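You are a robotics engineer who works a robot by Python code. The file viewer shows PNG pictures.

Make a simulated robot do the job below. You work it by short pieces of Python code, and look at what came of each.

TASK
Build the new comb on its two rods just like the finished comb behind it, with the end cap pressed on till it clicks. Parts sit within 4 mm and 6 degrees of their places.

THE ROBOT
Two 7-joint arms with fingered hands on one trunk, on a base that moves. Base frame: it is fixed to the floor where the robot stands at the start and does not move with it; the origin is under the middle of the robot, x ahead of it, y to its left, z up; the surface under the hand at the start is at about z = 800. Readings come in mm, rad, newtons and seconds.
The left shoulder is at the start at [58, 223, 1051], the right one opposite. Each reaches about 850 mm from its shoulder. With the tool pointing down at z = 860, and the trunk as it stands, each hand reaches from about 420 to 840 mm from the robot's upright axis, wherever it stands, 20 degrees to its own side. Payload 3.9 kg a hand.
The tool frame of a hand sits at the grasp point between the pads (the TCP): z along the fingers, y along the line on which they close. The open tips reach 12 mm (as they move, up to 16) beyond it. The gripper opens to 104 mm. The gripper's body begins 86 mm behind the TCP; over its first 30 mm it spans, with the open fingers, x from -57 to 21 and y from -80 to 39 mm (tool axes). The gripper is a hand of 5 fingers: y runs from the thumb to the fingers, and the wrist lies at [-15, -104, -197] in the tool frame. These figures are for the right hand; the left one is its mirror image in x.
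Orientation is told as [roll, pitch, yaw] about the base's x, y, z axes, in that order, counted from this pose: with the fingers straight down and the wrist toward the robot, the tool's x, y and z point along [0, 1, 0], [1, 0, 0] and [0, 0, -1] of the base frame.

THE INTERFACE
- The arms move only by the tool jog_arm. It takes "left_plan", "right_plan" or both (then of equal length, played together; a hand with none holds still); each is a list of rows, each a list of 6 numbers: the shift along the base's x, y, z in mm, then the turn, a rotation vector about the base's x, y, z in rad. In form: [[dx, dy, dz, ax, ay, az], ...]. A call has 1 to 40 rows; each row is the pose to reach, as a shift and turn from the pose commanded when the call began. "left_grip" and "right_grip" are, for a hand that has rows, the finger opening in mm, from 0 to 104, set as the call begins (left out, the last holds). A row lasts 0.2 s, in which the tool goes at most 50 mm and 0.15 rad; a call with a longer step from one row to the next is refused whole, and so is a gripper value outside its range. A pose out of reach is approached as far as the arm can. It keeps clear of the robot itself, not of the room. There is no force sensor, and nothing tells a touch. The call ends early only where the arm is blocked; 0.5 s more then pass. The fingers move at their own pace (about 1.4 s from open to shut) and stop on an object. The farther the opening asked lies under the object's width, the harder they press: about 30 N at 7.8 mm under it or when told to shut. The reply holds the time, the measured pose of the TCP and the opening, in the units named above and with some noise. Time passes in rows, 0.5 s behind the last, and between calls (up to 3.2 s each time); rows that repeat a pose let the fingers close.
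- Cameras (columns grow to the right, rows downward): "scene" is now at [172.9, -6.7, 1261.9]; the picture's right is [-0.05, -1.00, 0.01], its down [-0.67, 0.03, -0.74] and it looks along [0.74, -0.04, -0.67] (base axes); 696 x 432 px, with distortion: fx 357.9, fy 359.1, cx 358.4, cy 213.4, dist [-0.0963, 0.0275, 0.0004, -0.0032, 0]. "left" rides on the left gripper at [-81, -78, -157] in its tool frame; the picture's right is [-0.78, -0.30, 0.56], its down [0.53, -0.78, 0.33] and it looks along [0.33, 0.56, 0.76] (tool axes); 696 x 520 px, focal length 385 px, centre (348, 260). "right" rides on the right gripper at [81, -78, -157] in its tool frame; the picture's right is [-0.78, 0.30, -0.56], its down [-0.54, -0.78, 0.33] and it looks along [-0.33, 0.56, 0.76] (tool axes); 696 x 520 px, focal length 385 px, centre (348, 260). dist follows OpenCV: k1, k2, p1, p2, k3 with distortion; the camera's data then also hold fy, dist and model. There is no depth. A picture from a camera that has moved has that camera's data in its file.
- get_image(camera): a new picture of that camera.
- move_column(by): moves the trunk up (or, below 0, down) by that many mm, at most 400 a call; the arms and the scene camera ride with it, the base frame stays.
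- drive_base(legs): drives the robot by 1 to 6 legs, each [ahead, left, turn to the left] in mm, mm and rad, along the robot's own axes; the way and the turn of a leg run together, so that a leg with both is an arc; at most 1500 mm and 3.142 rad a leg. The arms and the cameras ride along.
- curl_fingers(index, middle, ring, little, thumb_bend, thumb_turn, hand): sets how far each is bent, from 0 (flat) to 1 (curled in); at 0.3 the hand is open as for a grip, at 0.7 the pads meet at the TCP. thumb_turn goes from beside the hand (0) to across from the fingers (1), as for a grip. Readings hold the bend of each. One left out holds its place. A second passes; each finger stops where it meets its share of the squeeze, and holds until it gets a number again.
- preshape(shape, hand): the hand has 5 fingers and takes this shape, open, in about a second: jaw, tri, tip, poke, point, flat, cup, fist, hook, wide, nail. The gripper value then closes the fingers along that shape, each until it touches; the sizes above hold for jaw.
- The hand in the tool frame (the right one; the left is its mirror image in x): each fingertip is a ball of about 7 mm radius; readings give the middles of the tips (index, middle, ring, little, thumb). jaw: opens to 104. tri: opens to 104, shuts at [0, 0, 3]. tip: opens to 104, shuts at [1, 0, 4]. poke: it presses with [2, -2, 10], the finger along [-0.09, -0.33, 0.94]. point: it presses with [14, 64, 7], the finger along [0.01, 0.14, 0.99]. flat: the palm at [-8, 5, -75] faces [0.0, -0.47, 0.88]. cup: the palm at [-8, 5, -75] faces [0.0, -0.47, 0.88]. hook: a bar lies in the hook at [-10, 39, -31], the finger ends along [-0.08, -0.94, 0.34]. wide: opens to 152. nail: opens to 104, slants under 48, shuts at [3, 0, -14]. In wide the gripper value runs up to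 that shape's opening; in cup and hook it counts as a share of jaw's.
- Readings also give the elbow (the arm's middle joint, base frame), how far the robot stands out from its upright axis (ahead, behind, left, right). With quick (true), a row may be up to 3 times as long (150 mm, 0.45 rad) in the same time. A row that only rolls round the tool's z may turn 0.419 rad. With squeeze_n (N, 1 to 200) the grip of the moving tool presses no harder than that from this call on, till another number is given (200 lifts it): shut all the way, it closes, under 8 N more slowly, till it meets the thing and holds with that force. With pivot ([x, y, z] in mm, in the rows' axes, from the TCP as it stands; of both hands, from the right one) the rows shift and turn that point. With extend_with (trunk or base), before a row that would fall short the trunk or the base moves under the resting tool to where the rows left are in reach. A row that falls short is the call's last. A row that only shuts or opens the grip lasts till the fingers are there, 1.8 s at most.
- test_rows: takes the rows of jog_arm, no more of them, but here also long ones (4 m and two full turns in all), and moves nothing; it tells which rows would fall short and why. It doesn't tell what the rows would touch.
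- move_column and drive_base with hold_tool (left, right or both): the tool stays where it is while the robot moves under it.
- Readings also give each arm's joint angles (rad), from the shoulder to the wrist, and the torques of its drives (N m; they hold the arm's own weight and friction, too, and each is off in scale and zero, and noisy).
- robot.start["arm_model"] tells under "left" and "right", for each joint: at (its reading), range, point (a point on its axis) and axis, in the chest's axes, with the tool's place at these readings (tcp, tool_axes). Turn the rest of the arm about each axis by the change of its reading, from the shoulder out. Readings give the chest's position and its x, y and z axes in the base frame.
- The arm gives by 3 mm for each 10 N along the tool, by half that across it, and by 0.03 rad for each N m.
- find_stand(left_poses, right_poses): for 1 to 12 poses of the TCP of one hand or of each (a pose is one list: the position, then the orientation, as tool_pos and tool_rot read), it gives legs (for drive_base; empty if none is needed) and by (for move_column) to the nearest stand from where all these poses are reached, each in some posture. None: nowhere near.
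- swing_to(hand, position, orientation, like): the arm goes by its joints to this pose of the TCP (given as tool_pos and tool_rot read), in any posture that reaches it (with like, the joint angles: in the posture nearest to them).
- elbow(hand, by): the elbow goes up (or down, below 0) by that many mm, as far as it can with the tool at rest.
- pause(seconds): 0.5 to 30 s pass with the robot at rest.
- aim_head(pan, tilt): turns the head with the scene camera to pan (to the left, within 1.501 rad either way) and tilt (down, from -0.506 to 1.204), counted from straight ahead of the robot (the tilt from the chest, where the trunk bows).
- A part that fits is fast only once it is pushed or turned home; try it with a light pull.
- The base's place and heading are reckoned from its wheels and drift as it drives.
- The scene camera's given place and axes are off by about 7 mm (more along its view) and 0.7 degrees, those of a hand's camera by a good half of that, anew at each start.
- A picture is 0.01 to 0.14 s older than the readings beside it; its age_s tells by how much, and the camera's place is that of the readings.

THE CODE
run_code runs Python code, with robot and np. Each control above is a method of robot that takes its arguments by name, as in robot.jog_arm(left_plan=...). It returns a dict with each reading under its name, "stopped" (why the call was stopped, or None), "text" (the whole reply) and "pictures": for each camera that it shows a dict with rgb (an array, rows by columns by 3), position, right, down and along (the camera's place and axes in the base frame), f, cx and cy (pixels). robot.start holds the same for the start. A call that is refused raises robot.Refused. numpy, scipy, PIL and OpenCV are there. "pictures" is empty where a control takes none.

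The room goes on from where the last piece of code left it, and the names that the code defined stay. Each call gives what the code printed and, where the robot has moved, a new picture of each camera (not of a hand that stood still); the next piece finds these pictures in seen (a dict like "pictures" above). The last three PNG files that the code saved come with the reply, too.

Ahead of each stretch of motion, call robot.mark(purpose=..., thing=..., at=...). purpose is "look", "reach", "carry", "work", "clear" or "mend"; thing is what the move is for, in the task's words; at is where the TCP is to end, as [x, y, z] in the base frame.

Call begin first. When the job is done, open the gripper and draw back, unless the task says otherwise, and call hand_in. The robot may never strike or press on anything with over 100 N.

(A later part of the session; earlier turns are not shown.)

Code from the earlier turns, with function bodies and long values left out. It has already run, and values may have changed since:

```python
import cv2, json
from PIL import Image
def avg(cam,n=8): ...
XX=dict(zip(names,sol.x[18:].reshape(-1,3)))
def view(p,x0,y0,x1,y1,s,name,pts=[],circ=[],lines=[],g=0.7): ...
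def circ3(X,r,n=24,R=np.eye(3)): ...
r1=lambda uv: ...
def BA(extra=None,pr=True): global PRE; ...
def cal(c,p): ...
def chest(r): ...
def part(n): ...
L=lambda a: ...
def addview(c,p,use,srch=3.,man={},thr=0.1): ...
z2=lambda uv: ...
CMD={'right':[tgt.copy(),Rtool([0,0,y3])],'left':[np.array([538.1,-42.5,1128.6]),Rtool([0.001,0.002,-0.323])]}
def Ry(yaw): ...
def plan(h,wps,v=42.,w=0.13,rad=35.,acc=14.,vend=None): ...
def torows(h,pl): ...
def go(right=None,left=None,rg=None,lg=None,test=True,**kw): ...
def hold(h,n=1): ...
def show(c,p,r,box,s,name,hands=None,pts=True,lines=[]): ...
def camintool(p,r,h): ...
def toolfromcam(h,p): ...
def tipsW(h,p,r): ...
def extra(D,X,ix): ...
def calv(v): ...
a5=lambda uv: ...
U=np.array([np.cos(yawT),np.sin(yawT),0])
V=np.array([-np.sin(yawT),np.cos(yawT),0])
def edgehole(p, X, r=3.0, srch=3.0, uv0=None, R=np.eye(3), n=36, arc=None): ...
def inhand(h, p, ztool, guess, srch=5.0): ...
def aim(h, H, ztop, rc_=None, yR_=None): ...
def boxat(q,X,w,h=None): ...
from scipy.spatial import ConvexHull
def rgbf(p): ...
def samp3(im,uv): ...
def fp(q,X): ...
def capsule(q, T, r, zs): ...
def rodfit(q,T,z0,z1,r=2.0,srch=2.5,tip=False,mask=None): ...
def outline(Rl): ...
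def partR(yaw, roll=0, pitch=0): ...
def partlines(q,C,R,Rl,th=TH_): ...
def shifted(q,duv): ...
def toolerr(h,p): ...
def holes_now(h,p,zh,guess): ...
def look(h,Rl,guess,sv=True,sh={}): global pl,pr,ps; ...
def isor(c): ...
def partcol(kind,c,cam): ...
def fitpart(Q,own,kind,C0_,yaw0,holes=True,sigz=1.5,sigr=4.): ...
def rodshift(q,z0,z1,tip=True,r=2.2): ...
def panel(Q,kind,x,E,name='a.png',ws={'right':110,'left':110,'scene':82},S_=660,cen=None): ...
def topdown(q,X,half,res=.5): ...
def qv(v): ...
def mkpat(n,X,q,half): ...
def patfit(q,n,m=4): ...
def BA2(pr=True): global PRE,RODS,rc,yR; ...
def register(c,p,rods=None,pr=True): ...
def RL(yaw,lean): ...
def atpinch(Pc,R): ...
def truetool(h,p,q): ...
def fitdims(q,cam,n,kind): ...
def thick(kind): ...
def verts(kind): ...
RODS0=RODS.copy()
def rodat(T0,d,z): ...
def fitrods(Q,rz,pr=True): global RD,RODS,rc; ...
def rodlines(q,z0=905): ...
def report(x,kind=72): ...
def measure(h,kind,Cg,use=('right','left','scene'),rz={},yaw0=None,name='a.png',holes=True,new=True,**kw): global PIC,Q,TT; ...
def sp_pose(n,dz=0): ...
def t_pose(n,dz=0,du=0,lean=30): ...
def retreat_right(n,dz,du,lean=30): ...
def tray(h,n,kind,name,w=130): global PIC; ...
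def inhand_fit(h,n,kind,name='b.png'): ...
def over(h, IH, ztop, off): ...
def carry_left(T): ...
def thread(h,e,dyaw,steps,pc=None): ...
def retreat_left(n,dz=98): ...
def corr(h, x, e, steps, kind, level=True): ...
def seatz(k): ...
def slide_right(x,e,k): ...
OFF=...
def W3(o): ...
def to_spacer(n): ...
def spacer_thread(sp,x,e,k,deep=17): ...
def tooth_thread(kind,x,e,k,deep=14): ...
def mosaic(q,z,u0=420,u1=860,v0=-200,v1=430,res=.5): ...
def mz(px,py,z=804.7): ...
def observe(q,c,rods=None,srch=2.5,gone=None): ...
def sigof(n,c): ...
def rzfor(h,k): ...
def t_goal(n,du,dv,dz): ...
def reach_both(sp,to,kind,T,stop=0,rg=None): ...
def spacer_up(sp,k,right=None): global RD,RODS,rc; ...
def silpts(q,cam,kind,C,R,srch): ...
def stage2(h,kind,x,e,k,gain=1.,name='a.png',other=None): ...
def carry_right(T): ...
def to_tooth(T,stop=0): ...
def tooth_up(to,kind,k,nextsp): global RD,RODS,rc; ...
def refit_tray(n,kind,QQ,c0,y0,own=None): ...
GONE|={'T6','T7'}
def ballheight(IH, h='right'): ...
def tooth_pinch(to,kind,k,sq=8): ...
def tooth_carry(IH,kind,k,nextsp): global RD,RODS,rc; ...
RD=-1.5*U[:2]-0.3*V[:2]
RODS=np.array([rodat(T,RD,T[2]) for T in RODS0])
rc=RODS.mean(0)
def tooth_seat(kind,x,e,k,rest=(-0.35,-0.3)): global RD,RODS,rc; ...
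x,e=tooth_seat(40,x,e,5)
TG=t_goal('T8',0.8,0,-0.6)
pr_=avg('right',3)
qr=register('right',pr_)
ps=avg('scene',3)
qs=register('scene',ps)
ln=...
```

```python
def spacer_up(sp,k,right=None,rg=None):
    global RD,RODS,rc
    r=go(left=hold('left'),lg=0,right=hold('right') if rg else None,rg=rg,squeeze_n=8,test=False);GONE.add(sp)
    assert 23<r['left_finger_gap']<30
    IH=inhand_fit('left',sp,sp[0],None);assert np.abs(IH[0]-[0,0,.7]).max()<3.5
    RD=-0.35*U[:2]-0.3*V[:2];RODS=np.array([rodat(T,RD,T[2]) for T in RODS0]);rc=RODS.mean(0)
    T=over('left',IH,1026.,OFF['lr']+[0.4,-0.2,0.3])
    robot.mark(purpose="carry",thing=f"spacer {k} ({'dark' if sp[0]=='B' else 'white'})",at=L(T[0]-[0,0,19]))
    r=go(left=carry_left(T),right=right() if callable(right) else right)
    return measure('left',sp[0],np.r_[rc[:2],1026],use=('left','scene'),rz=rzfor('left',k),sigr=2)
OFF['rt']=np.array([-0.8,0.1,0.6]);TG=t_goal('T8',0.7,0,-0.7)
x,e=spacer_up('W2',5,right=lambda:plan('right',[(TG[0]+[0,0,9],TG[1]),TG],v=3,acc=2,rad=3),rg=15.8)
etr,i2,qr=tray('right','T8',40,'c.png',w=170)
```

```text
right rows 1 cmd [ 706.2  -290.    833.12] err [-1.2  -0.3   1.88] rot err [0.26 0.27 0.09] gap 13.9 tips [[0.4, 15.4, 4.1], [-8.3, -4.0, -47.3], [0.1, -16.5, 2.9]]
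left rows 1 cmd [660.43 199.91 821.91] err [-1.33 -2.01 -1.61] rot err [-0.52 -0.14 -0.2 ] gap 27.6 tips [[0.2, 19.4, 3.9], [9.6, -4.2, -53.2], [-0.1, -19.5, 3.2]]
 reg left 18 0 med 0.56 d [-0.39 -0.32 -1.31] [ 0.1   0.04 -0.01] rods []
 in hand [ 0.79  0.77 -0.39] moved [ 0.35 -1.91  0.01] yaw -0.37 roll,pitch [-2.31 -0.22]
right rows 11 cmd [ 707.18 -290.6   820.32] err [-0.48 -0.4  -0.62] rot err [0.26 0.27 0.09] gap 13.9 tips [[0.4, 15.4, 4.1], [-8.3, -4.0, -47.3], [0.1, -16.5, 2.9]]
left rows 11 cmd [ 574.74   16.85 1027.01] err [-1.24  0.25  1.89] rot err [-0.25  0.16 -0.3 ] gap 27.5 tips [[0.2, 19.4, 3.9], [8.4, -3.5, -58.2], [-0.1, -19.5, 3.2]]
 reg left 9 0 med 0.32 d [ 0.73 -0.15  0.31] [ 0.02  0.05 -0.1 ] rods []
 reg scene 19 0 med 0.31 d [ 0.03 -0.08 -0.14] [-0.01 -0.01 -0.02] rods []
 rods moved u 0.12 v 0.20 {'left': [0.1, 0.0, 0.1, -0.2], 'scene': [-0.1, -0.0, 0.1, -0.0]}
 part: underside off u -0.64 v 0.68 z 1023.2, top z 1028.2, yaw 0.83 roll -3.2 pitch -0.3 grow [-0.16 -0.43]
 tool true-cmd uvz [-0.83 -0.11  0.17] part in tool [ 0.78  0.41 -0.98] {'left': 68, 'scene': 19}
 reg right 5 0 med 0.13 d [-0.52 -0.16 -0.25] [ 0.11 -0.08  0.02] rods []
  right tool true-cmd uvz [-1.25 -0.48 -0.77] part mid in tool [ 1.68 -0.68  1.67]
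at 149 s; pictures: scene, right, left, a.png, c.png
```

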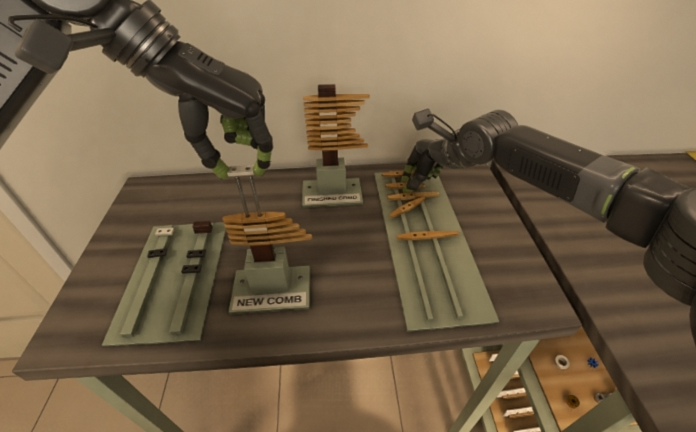

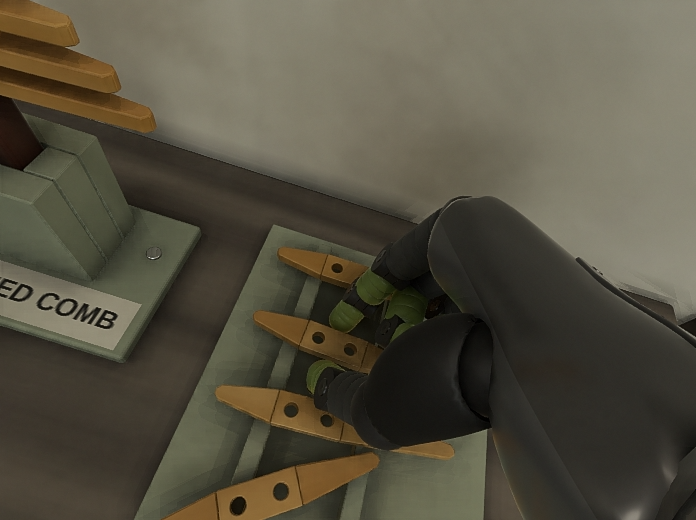

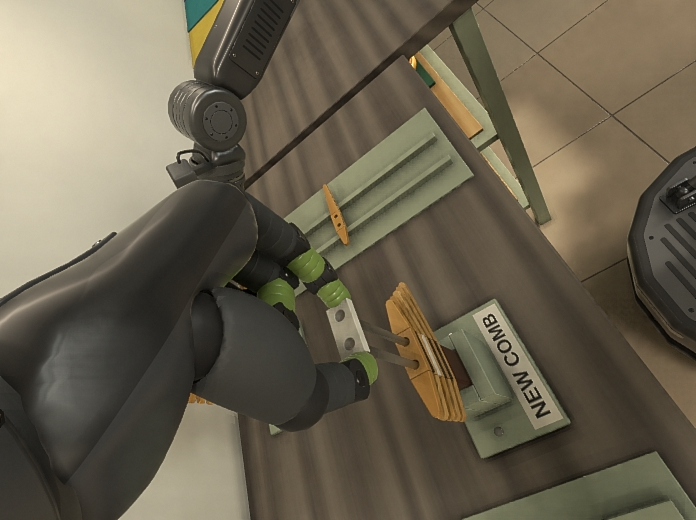

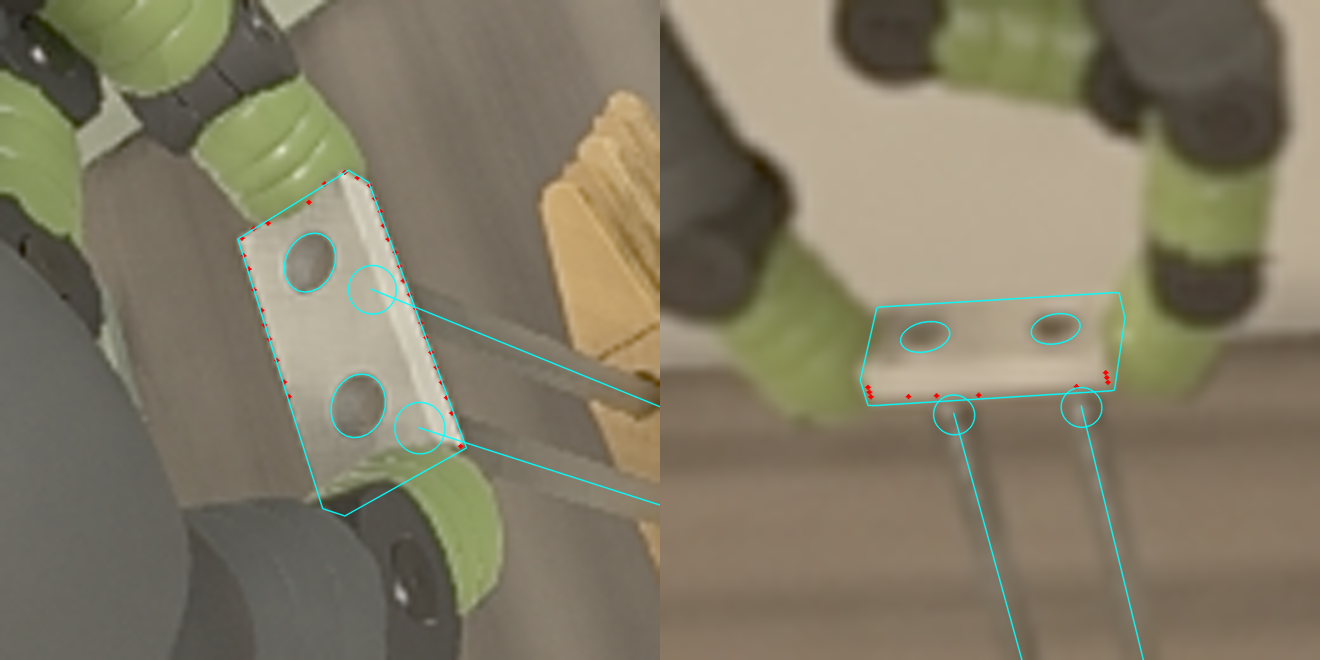

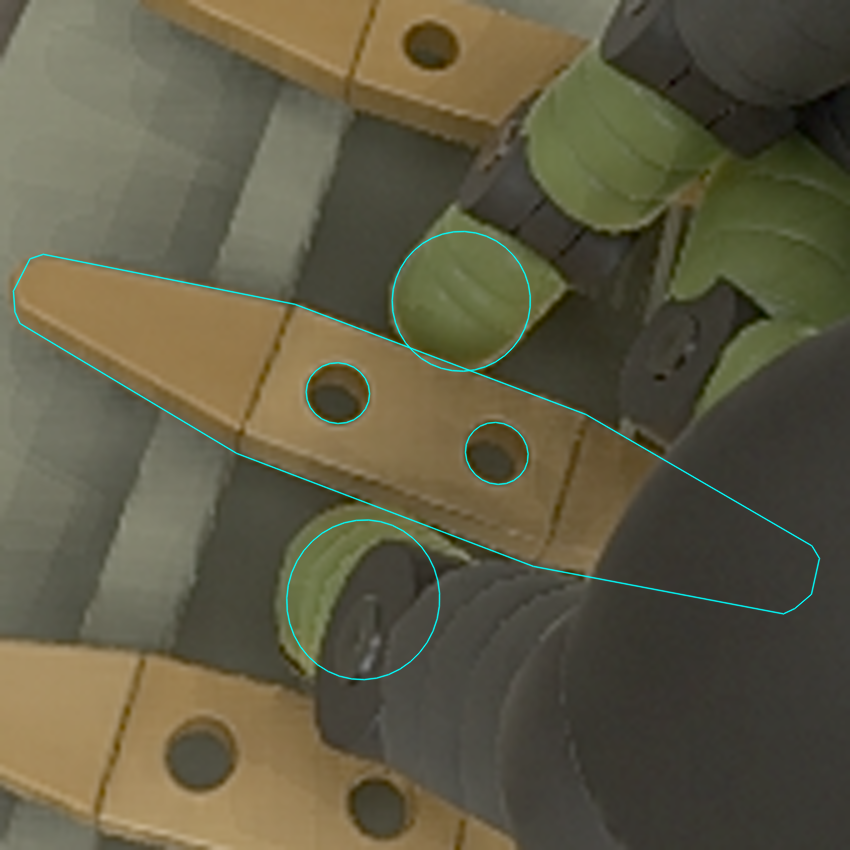

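```python
P,R=CMD['right']
x,e=stage2('left','W',x,e,5,0.7,other={'right':[(P+[0,0,0.9]+0.3*V,R)]})
print(e)
etr,i2,qr=tray('right','T8',40,None,w=170)
```

```text
right rows 3 cmd [ 707.26 -290.31  821.22] err [ 0.44  0.61 -0.12] rot err [0.26 0.27 0.09] gap 13.9 tips [[0.4, 15.4, 4.1], [-8.3, -4.0, -47.3], [0.1, -16.5, 2.9]]
left rows 3 cmd [ 575.04   16.27 1023.24] err [-0.74 -0.27 -0.24] rot err [-0.34  0.07 -0.16] gap 27.7 tips [[0.2, 19.4, 3.9], [8.4, -3.5, -58.2], [-0.1, -19.5, 3.2]]
 reg left 9 0 med 0.37 d [ 0.55 -0.15  0.61] [ 0.05  0.08 -0.03] rods []
 reg scene 19 0 med 0.30 d [ 0.01 -0.07 -0.06] [-0.01 -0.01 -0.02] rods []
 rods moved u 0.16 v 0.26 {'left': [0.1, 0.0, 0.1, -0.3], 'scene': [-0.0, -0.0, 0.1, -0.0]}
 part: underside off u 0.38 v -0.56 z 1018.1, top z 1023.1, yaw -0.29 roll -3.1 pitch -0.5 grow [-0.16 -0.24]
 tool true-cmd uvz [-0.51 -0.68 -0.97] part in tool [ 1.08  0.54 -0.79] {'left': 69, 'scene': 21}
[ 0.21 -0.65  0.  ]
 reg right 5 0 med 0.17 d [-0.78  0.44 -0.13] [ 0.03 -0.03  0.12] rods []
  right tool true-cmd uvz [-0.61  0.29 -0.48] part mid in tool [ 0.16 -1.25  2.28]
at 150 s; pictures: scene, left, a.png
```

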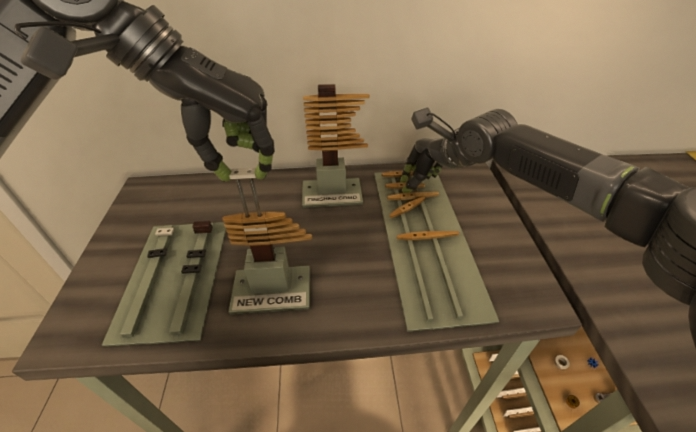

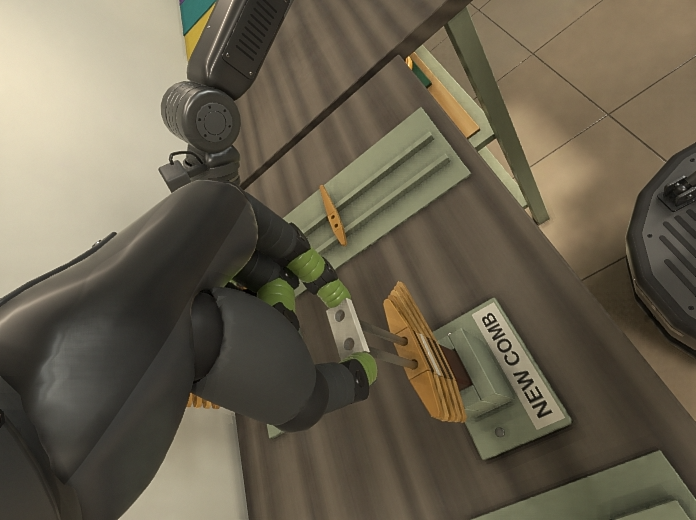

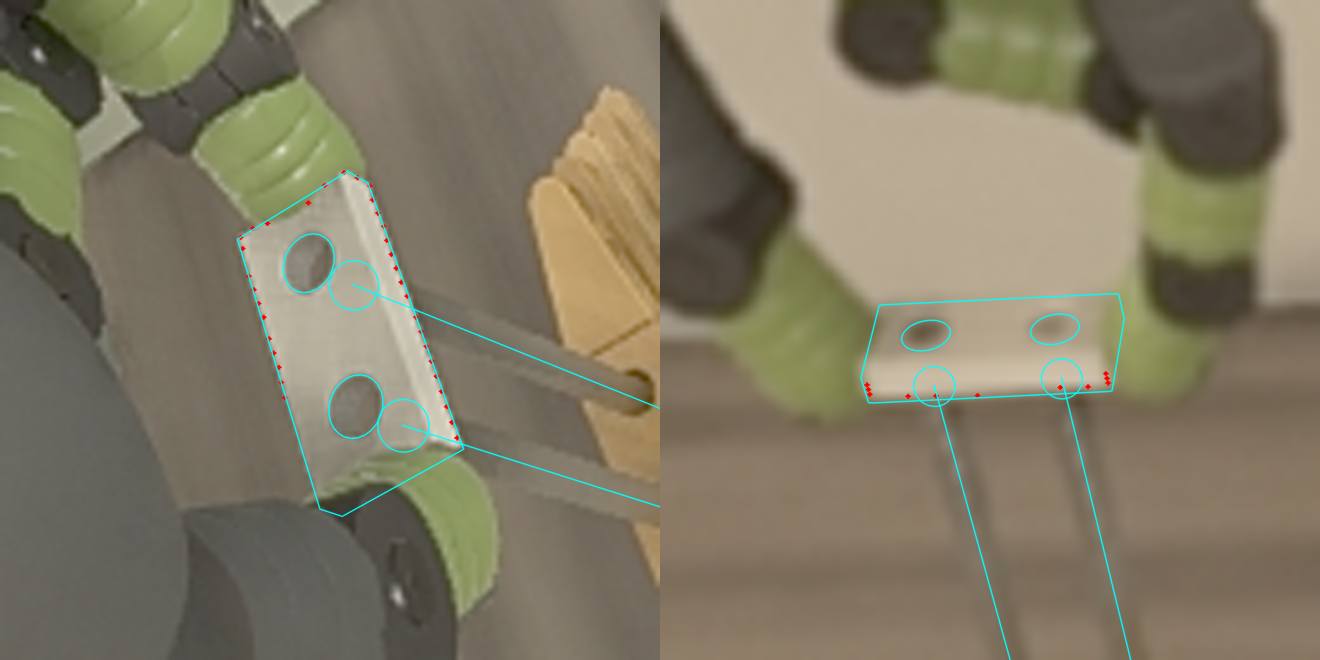

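```python
ok=spacer_thread('W2',x,e,5,deep=16)
if ok: IH=tooth_pinch('T8',40,6)
```

```text
left rows 7 cmd [ 574.88   16.72 1007.24] err [-0.08 -1.32 -0.34] rot err [-0.39  0.09 -0.45] gap 27.8 tips [[0.2, 19.4, 3.9], [8.4, -3.5, -58.2], [1.4, -19.7, 2.7]]
 reg left 8 0 med 0.15 d [ 1.28 -0.09 -0.49] [ 0.03  0.14 -0.01] rods []
 reg scene 19 0 med 0.29 d [ 0.02 -0.07 -0.08] [-0.   -0.01 -0.02] rods []
 rods moved u 0.02 v 0.12 {'left': [0.1, -0.1, 0.2, -0.7], 'scene': [0.1, -0.1, 0.2, -0.1]}
 part: underside off u 0.48 v -0.17 z 1002.3, top z 1007.3, yaw -0.79 roll 0.5 pitch -0.6 grow [ 0.01 -0.13]
 tool true-cmd uvz [-0.33 -1.12 -0.79] part in tool [ 1.44  0.26 -0.81] {'left': 52, 'scene': 22}
threaded True
right rows 1 cmd [ 707.26 -290.31  821.22] err [ 0.34  0.51 -0.12] rot err [0.26 0.27 0.09] gap 7.8 tips [[1.2, 10.8, 4.1], [-9.2, -3.3, -55.0], [-0.6, -13.6, 2.5]]
left rows 1 cmd [ 574.88   16.72 1007.24] err [ 0.22 -1.52 -0.44] rot err [-0.39  0.09 -0.45] gap 38.7 tips [[-0.7, 26.3, 3.9], [9.4, -3.8, -48.4], [-0.3, -26.7, 2.6]]
 reg right 3 0 med 0.09 d [-0.55  0.3  -0.08] [ 0.   -0.08  0.08] rods []
 in hand [ 1.34 -0.7  -0.48] moved [ 0.53 -0.23  0.03] yaw 3.5 roll,pitch [ 0.59 -0.75]
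ballheight -3.453918096716549
at 153 s; pictures: scene, right, left, b.png, c.png
```

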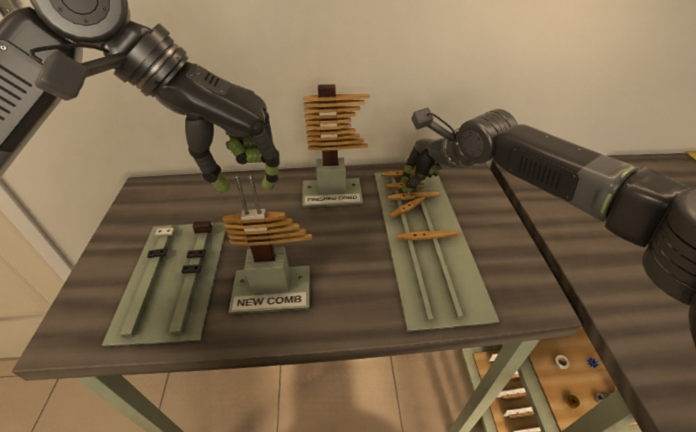

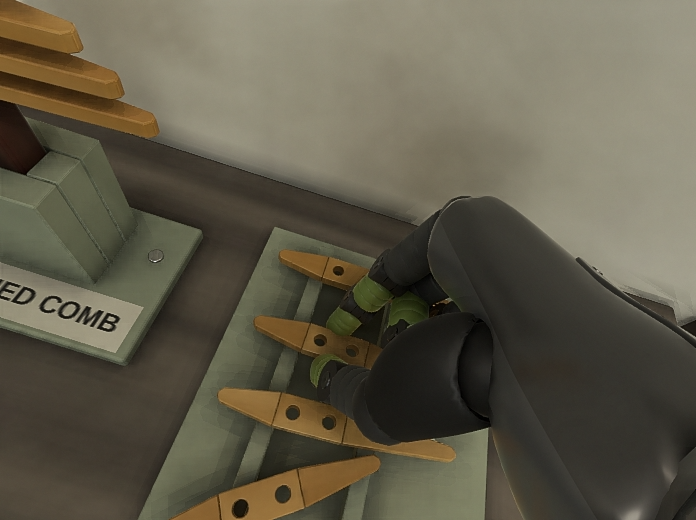

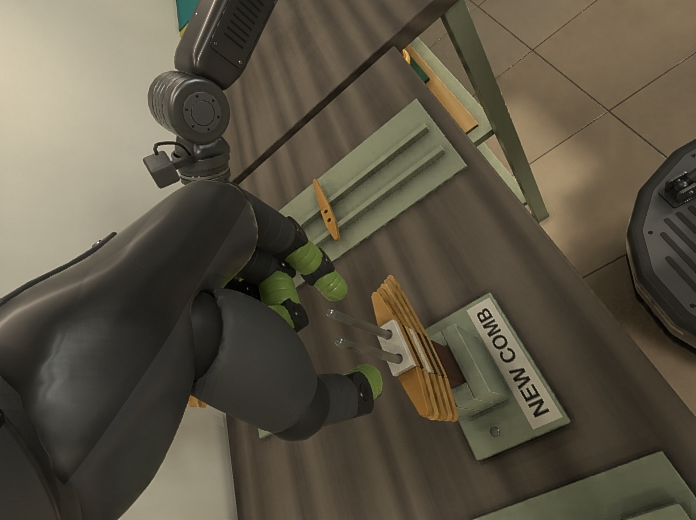

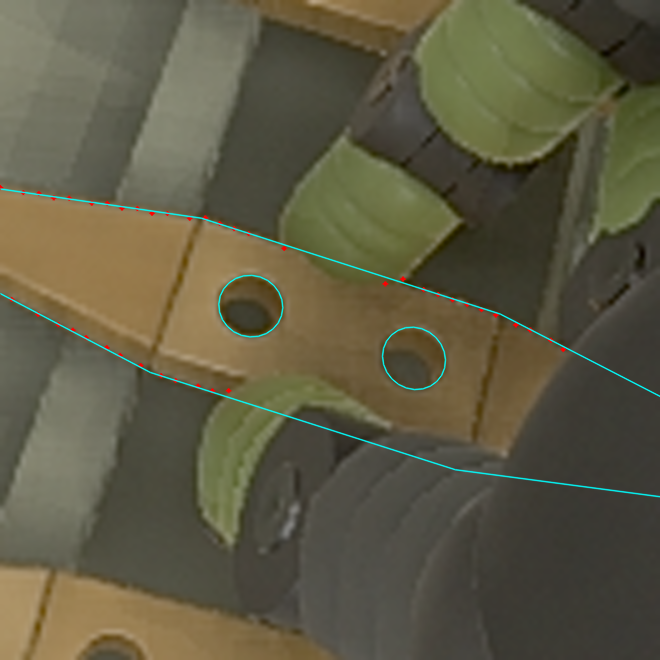

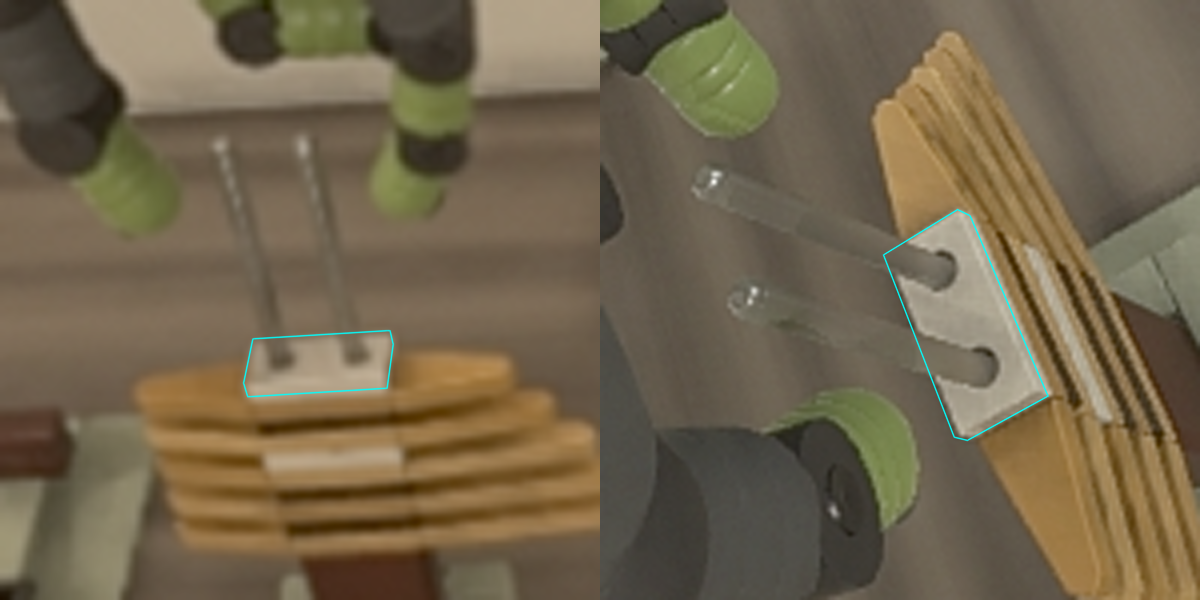

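```python
pl=avg('left',1);ql=register('left',pl,pr=False);Pt,Rt=truetool('left',pl,ql)
def seenat(T,X):
    Xc=Pt+((np.atleast_2d(X)-T[0])@T[1])@Rt.T;return fp(ql,Xc)
for n in ('B5','W1','B4','B1'):
  for dz,du,dv in ((98,0,0),(130,0,0),(160,0,0),(130,-30,20),(150,-40,30),(150,-70,30)):
    T=sp_pose(n,dz);T=(T[0]+du*U+dv*V,T[1]);print(n,dz,du,dv,seenat(T,np.array([np.r_[rc[:2],1018],np.r_[rc[:2],1028]-40*V,np.r_[rc[:2],1028]+40*V])).round().tolist())
```

```text
B5 98 0 0 [[197.0, 12.0], [174.0, -40.0], [182.0, 35.0]]
B5 130 0 0 [[250.0, 63.0], [226.0, 14.0], [246.0, 92.0]]
B5 160 0 0 [[289.0, 101.0], [265.0, 54.0], [292.0, 132.0]]
B5 130 -30 20 [[208.0, 82.0], [189.0, 36.0], [198.0, 111.0]]
B5 150 -40 30 [[223.0, 106.0], [204.0, 63.0], [216.0, 135.0]]
B5 150 -70 30 [[192.0, 136.0], [176.0, 93.0], [182.0, 168.0]]
W1 98 0 0 [[303.0, -189.0], [273.0, -222.0], [311.0, -207.0]]
W1 130 0 0 [[341.0, -117.0], [311.0, -151.0], [353.0, -121.0]]
W1 160 0 0 [[369.0, -64.0], [340.0, -98.0], [384.0, -59.0]]
W1 130 -30 20 [[293.0, -82.0], [269.0, -115.0], [297.0, -80.0]]
W1 150 -40 30 [[298.0, -43.0], [276.0, -75.0], [303.0, -36.0]]
W1 150 -70 30 [[266.0, -9.0], [247.0, -42.0], [267.0, 2.0]]
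B4 98 0 0 [[252.0, -54.0], [224.0, -105.0], [246.0, -41.0]]
B4 130 0 0 [[301.0, 9.0], [273.0, -40.0], [305.0, 32.0]]
B4 160 0 0 [[336.0, 55.0], [309.0, 8.0], [346.0, 82.0]]
B4 130 -30 20 [[252.0, 34.0], [230.0, -13.0], [248.0, 57.0]]
B4 150 -40 30 [[263.0, 63.0], [242.0, 20.0], [261.0, 89.0]]
B4 150 -70 30 [[229.0, 96.0], [211.0, 53.0], [222.0, 125.0]]
B1 98 0 0 [[267.0, -134.0], [246.0, -178.0], [259.0, -131.0]]
B1 130 0 0 [[308.0, -69.0], [287.0, -113.0], [308.0, -57.0]]
B1 160 0 0 [[339.0, -21.0], [318.0, -63.0], [343.0, -4.0]]
B1 130 -30 20 [[265.0, -44.0], [248.0, -85.0], [259.0, -30.0]]
B1 150 -40 30 [[275.0, -11.0], [259.0, -50.0], [270.0, 5.0]]
B1 150 -70 30 [[243.0, 19.0], [229.0, -19.0], [236.0, 39.0]]
at 153 s; pictures: none, as the robot has not moved
```

```python
REST=[0.0,0.05]
def setrods(u,v):
    global RD,RODS,rc
    RD=u*U[:2]+v*V[:2];RODS=np.array([rodat(T,RD,T[2]) for T in RODS0]);rc=RODS.mean(0)
def wait_pose(n,dz,du,dv):
    T=sp_pose(n,dz);return (T[0]+du*U+dv*V,T[1])
def tooth_carry(IH,kind,k,nextsp):
    assert np.abs(IH[0]-[1.,-.5,.5]).max()<3.8 and ballheight(IH)<-2.1
    setrods(*REST)
    T=over('right',IH,1027.,OFF['rr']+[-0.1,0.5,0.3])
    robot.mark(purpose="carry",thing=f"tooth {k}",at=L(np.r_[T[0][:2],seatz(k)]))
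    r=go(right=carry_right(T),left=retreat_left(nextsp))
    if r['right_finger_gap']<5: raise RuntimeError('empty hand')
    return measure('right',kind,np.r_[rc[:2],1027],rz=rzfor('right',k),sigr=2.5)
x,e=tooth_carry(IH,40,6,wait_pose('B5',145,-20,20))
print(e)
```

```text
right rows 14 cmd [ 574.06   14.64 1025.99] err [-0.56  0.76 -0.09] rot err [-0.17  0.04  0.18] gap 7.0 tips [[1.2, 10.8, 4.1], [-8.8, -3.1, -57.7], [1.3, -13.0, 2.8]]
left rows 14 cmd [624.63 152.59 966.91] err [ 0.07 -1.09 -2.11] rot err [-0.06 -0.22 -0.  ] gap 38.8 tips [[-0.7, 26.3, 3.9], [9.4, -3.8, -48.4], [-0.3, -26.7, 2.6]]
 reg right 6 0 med 0.19 d [0.05 0.09 0.41] [-0.02  0.1   0.03] rods []
 reg left 16 0 med 0.31 d [ 0.6  -0.72 -0.26] [-0.04  0.1  -0.02] rods []
 reg scene 21 0 med 0.27 d [ 0.05  0.   -0.08] [-0.   -0.02 -0.02] rods []
 rods moved u -0.04 v -0.34 {'right': [], 'left': [-0.0, -1.2, 2.4, 2.0], 'scene': [0.2, 0.1, -0.3, -1.4]}
 part: underside off u -0.65 v 1.20 z 1020.5, top z 1026.5, yaw -2.47 roll -0.2 pitch -0.8 grow [-0.12 -0.22 -0.06]
 tool true-cmd uvz [ 0.67 -0.05 -0.38] part in tool [ 1.94 -0.72 -0.03] {'right': 112, 'left': 74, 'scene': 50}
[-0.29  1.34  0.  ]
at 157 s; pictures: scene, right, left, a.png
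```

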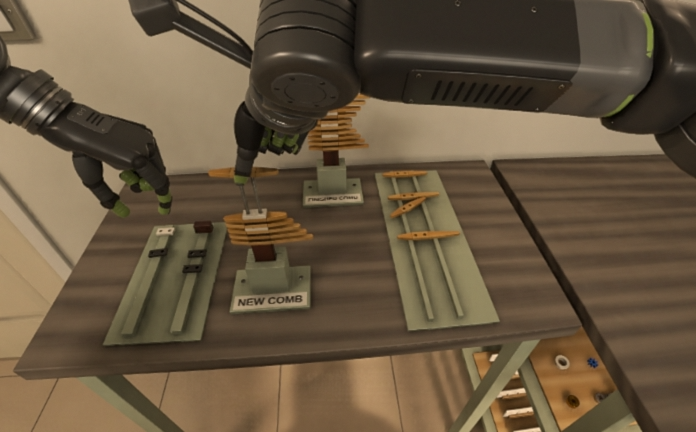

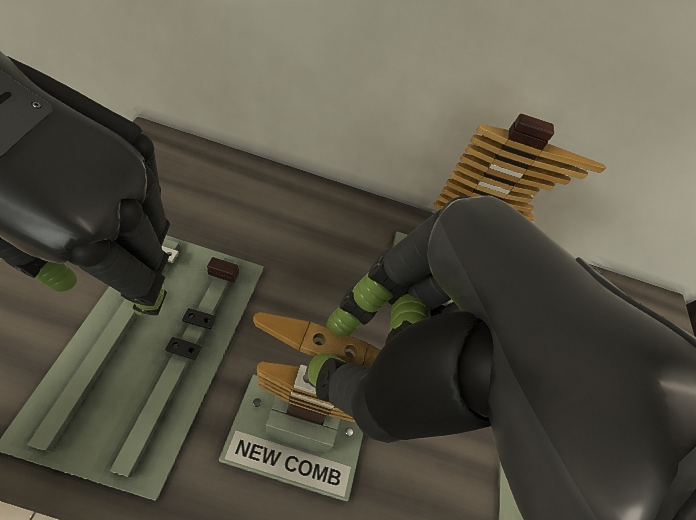

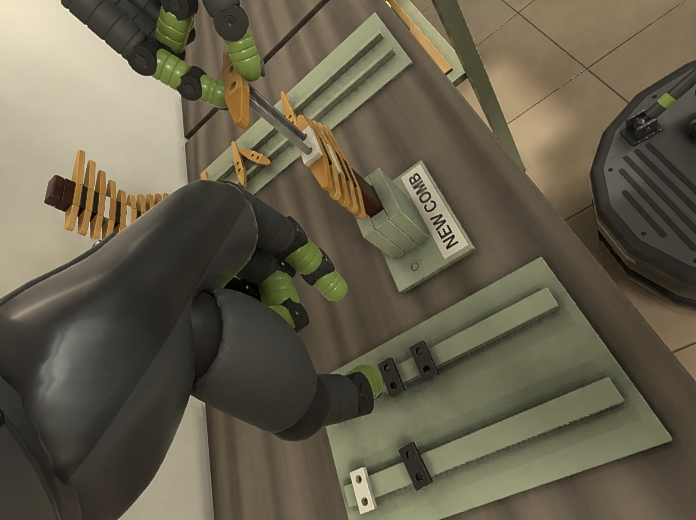

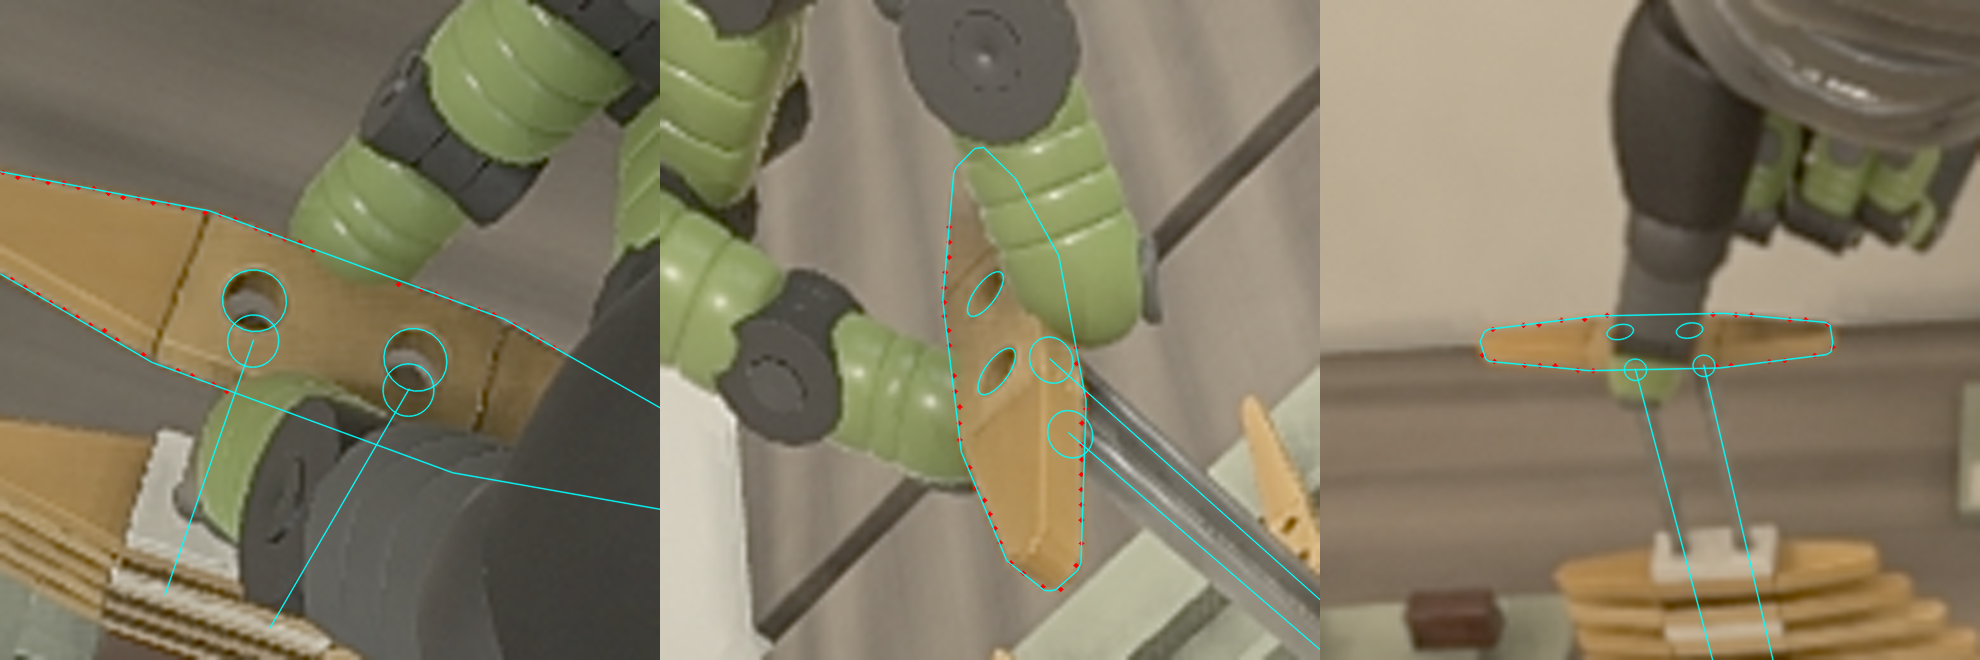

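```python
def tooth_thread(kind,x,e,k,deep=14):
    st=[s for s in (0.3,1.5,3,5,8,11) if s<deep-1]+[deep]
    go(right=corr('right',x,e*0.7,st,kind),test=False)
    zt=x[2]-deep;z0=seatz(k)+6
    x2,e2=measure('right',kind,np.r_[rc[:2],zt+.5],rz={'left':(max(z0,935),998),'scene':(z0,998)} if z0<980 else {},holes=False,name='b.png',sigr=2)
    ok=abs(x2[2]-zt)<2 and np.linalg.norm(e2)<1.4 and np.abs(np.degrees(x2[4:6])).max()<7
    print('threaded',ok);return ok,x2,e2
ok,x,e=tooth_thread(40,x,e*1.1,6,deep=15)
if ok: x,e=tooth_seat(40,x,e,6,rest=(-0.1,-0.1))
```

```text
right rows 7 cmd [ 574.39   13.66 1011.01] err [-0.29 -1.16  0.69] rot err [-0.08 -0.15  0.18] gap 7.0 tips [[1.2, 10.8, 4.1], [-8.8, -3.1, -57.7], [1.3, -13.0, 2.8]]
 reg right 10 0 med 0.26 d [ 0.27 -0.26  1.12] [ 0.1   0.23 -0.09] rods []
 reg left 16 0 med 0.33 d [ 0.72 -0.74 -0.2 ] [-0.04  0.09 -0.03] rods []
 reg scene 21 0 med 0.12 d [ 0.04 -0.03 -0.02] [-0.   -0.01 -0.02] rods []
 rods moved u -0.23 v 0.12 {'right': [], 'left': [0.1, -0.3, -0.1, 0.6], 'scene': [1.6, 0.7, 0.1, -0.4]}
 part: underside off u 0.50 v -0.16 z 1007.0, top z 1013.0, yaw 0.22 roll 3.2 pitch -0.4 grow [-0.26 -0.01  0.01]
 tool true-cmd uvz [ 1.21 -0.41  1.19] part in tool [ 2.27 -0.45  0.12] {'right': 107, 'left': 70, 'scene': 49}
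threaded True
right rows 5 cmd [574.24  12.52 963.69] err [ 0.16 -0.52  0.31] rot err [-0.08 -0.15  0.12] gap 4.9 tips [[1.9, 7.8, 3.9], [-8.8, -3.1, -57.7], [0.4, -10.0, 2.7]]
right rows 1 cmd [574.24  12.52 963.69] err [ 0.16 -0.42  0.01] rot err [0.02 0.   0.07] gap 20.5 tips [[0.3, 15.8, 4.3], [-9.1, -2.7, -49.2], [0.1, -16.5, 2.8]]
 reg right 13 0 med 0.18 d [0.69 0.05 0.14] [0.01 0.06 0.  ] rods []
 reg left 15 0 med 0.29 d [ 0.35 -0.6  -0.3 ] [-0.05  0.14 -0.04] rods []
 reg scene 21 0 med 0.15 d [ 0.01  0.   -0.06] [ 0.   -0.01 -0.03] rods []
 part: underside off u -0.04 v -0.34 z 958.8, top z 964.8, yaw 0.18 roll -0.9 pitch -0.0 grow [0.12 0.04 0.07]
 tool true-cmd uvz [1.67 0.31 0.34] part in tool [ 2.31 -1.9   0.2 ] {'right': 96, 'left': 57, 'scene': 30}
at 162 s; pictures: scene, right, b.png, c.png
```

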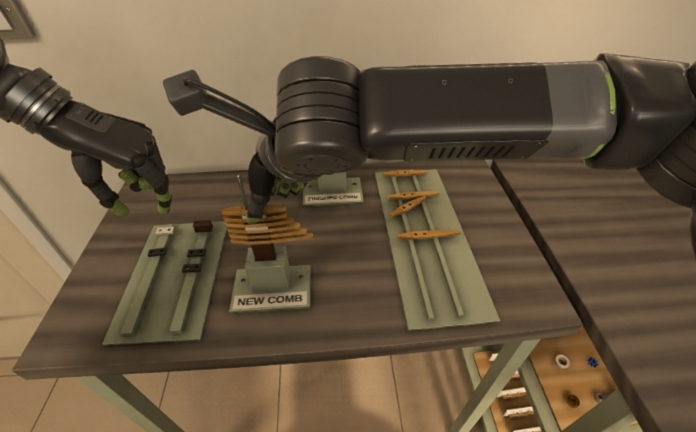

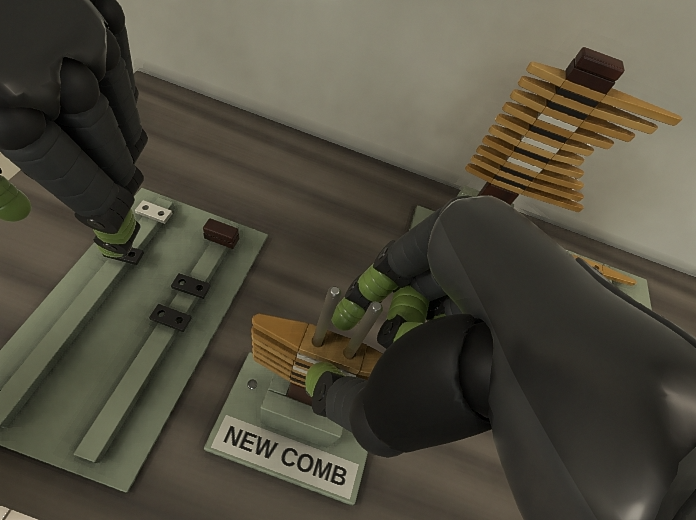

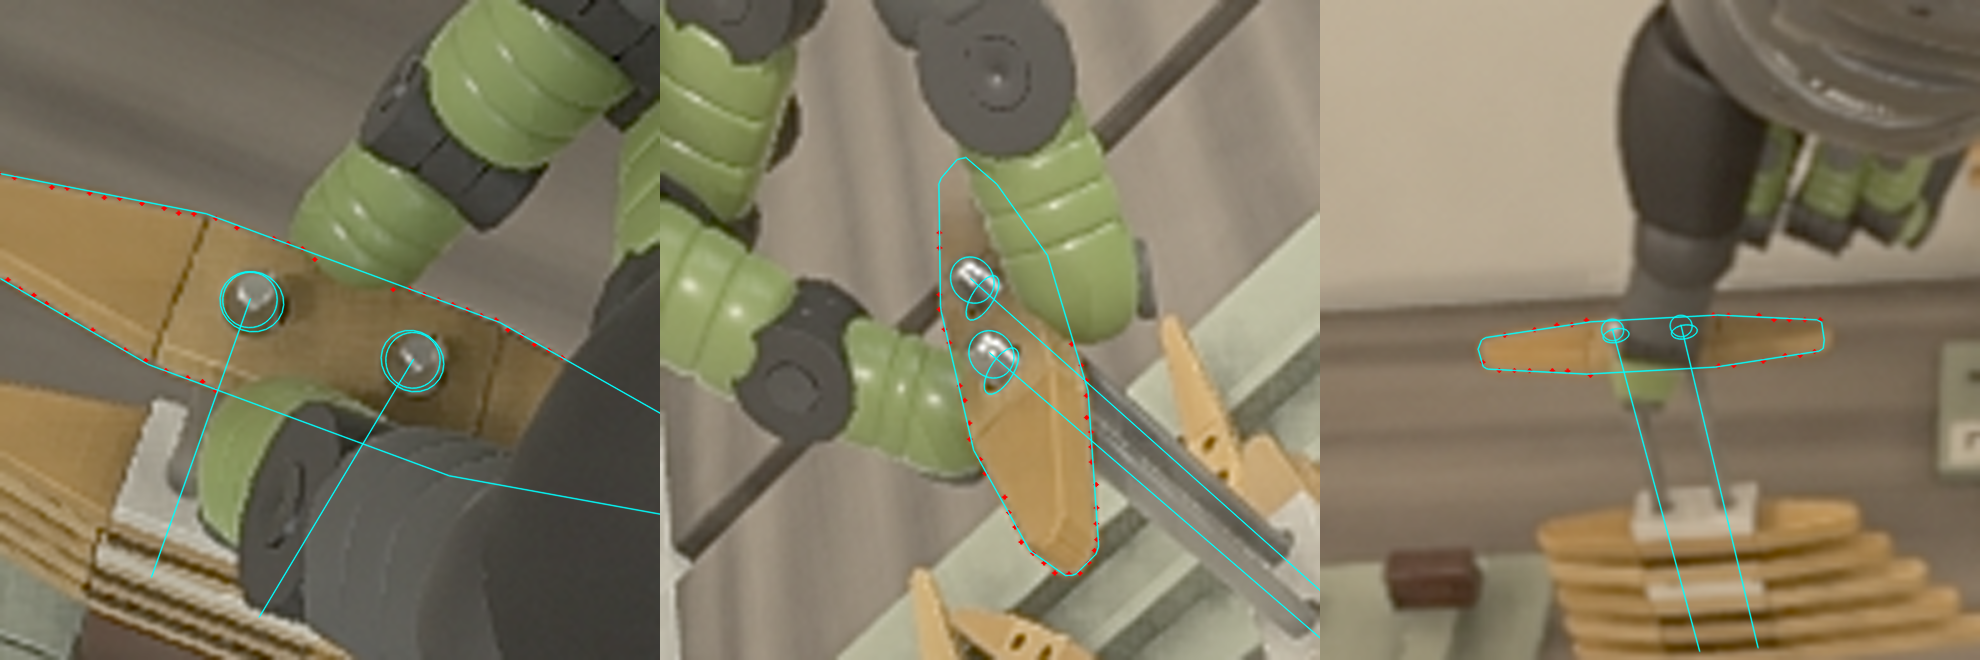

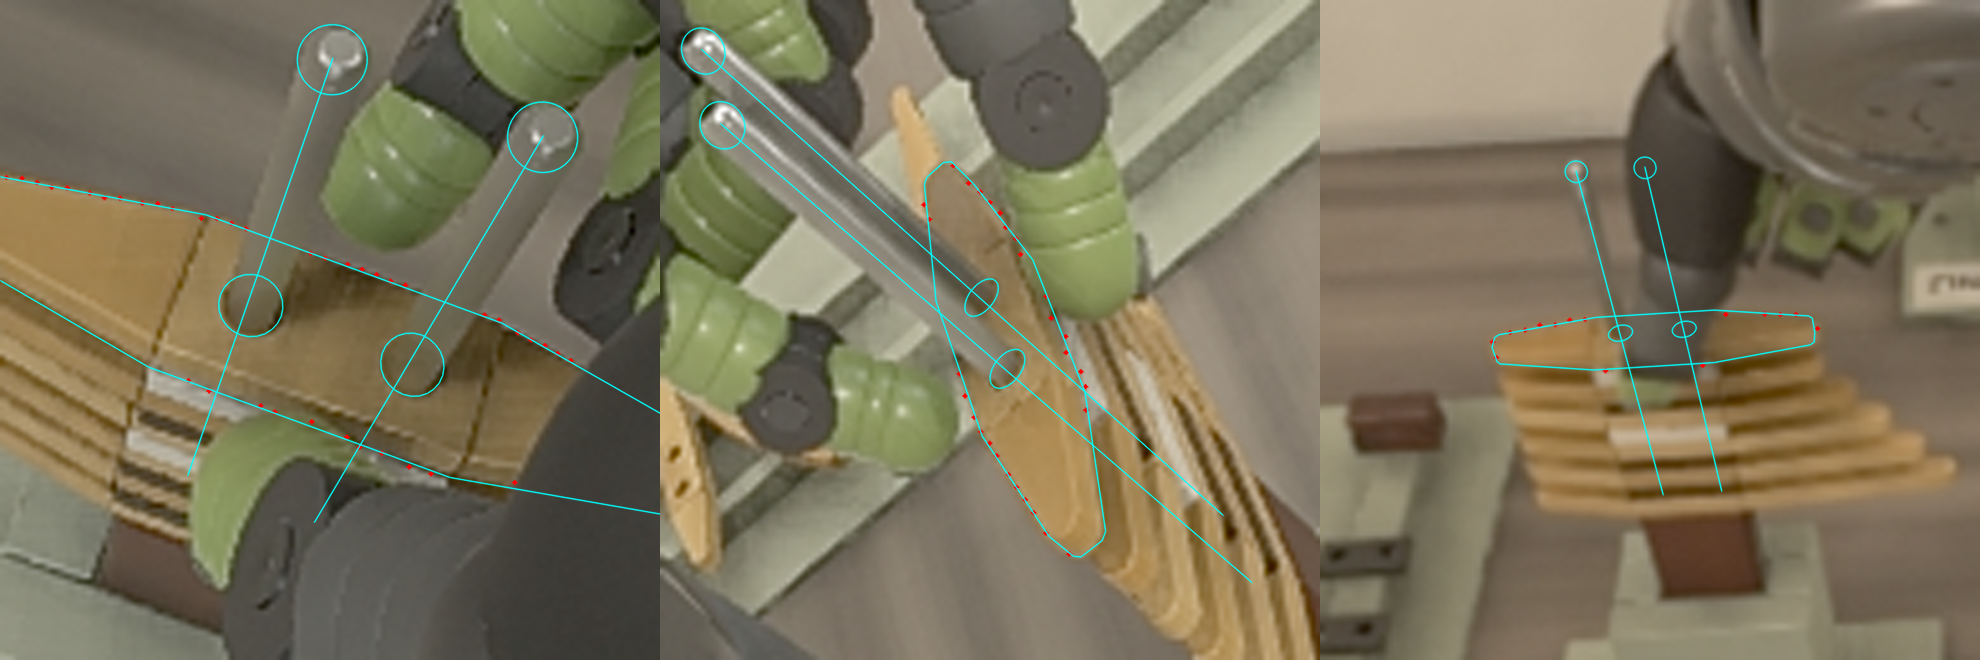

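```python
seatz=lambda k:909.9+11*(k-1)
print({k:np.round([v@U,v@V,v[2]],1).tolist() for k,v in XX.items() if not (k[0] in 'TBW' and k[1].isdigit())})
# ortho view of the tray at the height of the rail tops, from the earlier right picture over T8
def ortho(q,z,u0,u1,v0,v1,s=8,name=None,lines=[]):
    uu,vv=np.meshgrid(np.arange(u1,u0,-1/s),np.arange(v1,v0,-1/s),indexing='ij')
    X=uu.reshape(-1,1)*U+vv.reshape(-1,1)*V+[0,0,z];uv=fp(q,X).reshape(uu.shape+(2,)).astype(np.float32)
    im=cv2.remap(np.ascontiguousarray(q['rgb']).astype(np.uint8),uv[...,0],uv[...,1],cv2.INTER_CUBIC)
    for v in range(int(np.ceil(v0/10))*10,int(v1),10):
        cv2.line(im,(int((v1-v)*s),0),(int((v1-v)*s),14),(0,255,255),1);cv2.putText(im,str(v),(int((v1-v)*s)-12,28),0,.45,(0,255,255),1)
    for u in range(int(np.ceil(u0/10))*10,int(u1),10):
        cv2.line(im,(0,int((u1-u)*s)),(14,int((u1-u)*s)),(0,255,255),1);cv2.putText(im,str(u),(16,int((u1-u)*s)+4),0,.45,(0,255,255),1)
    for l in lines:
        l=np.array(l);cv2.polylines(im,[np.round(np.c_[(v1-l@V)*s,(u1-l@U)*s]).astype(np.int32)],False,(255,0,0),1,cv2.LINE_AA)
    if name:Image.fromarray(im).save(name)
    return im
import cv2
ortho(qr,815.8,675,770,-130,-25,9,'a.png');
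```

```text
{'rodL': [547.7, 184.1, 1015.7], 'rodR': [547.6, 168.1, 1015.7], 'nFL': [499.3, 235.4, 809.9], 'nBR': [575.4, 116.2, 809.9], 'nBL': [575.1, 234.7, 809.9], 'nsR': [551.9, 130.3, 811.1], 'tBR': [696.8, 270.8, 805.1], 'tBL': [698.0, 410.9, 805.1], 'tFR': [458.4, 271.4, 805.1], 'hFL': [540.9, 188.9, 905.1], 'hFR': [541.4, 160.6, 905.7], 'blkFL': [526.8, 202.2, 873.2], 'blkFR': [526.6, 148.6, 871.0], 'mFL': [447.4, -23.5, 805.1], 'mFR': [446.2, -162.3, 805.1], 'mBR': [824.4, -163.8, 805.1], 'mBL': [825.3, -24.9, 805.1], 'fsL': [780.9, 116.6, 811.1], 'fsR': [780.5, 24.7, 811.1], 'fbFL': [727.1, 129.9, 809.9], 'fbFR': [726.4, 11.9, 809.9], 'fbBR': [803.9, 11.0, 809.9], 'nl0': [512.2, 219.7, 810.4], 'fl0': [738.7, 113.9, 810.4], 'nl1': [512.2, 190.8, 810.4], 'fl1': [738.6, 84.9, 810.4], 'nl2': [512.1, 162.9, 810.4], 'fl2': [738.5, 56.9, 810.4], 'nl3': [512.1, 133.9, 810.4], 'fl3': [738.5, 27.9, 810.4], 'cstBR': [698.0, 270.5, 804.7], 'cstFR': [457.5, 271.0, 804.7], 'cstFL': [457.5, 411.0, 804.7], 'cstBL': [698.0, 411.0, 804.7], 'csmFL': [446.5, -23.5, 804.7], 'csmFR': [446.5, -163.5, 804.7], 'csmBL': [826.0, -24.0, 804.7], 'csmBR': [826.0, -164.5, 804.7], 'cltBR': [698.0, 270.5, 804.7], 'cltFR': [457.5, 271.0, 804.7], 'cltFL': [457.5, 411.0, 804.7], 'cltBL': [698.0, 411.0, 804.7], 'clmFL': [446.5, -23.5, 804.7], 'clmFR': [446.5, -163.5, 804.7], 'clmBL': [826.0, -24.0, 804.7], 'clmBR': [826.0, -164.5, 804.7], 'crtBR': [698.0, 270.5, 804.7], 'crtFR': [457.5, 271.0, 804.7], 'crtFL': [457.5, 411.0, 804.7], 'crtBL': [698.0, 411.0, 804.7], 'crmFL': [446.5, -23.5, 804.7], 'crmFR': [446.5, -163.5, 804.7], 'crmBL': [826.0, -24.0, 804.7], 'crmBR': [826.0, -164.5, 804.7]}
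at 162 s; pictures: a.png
```

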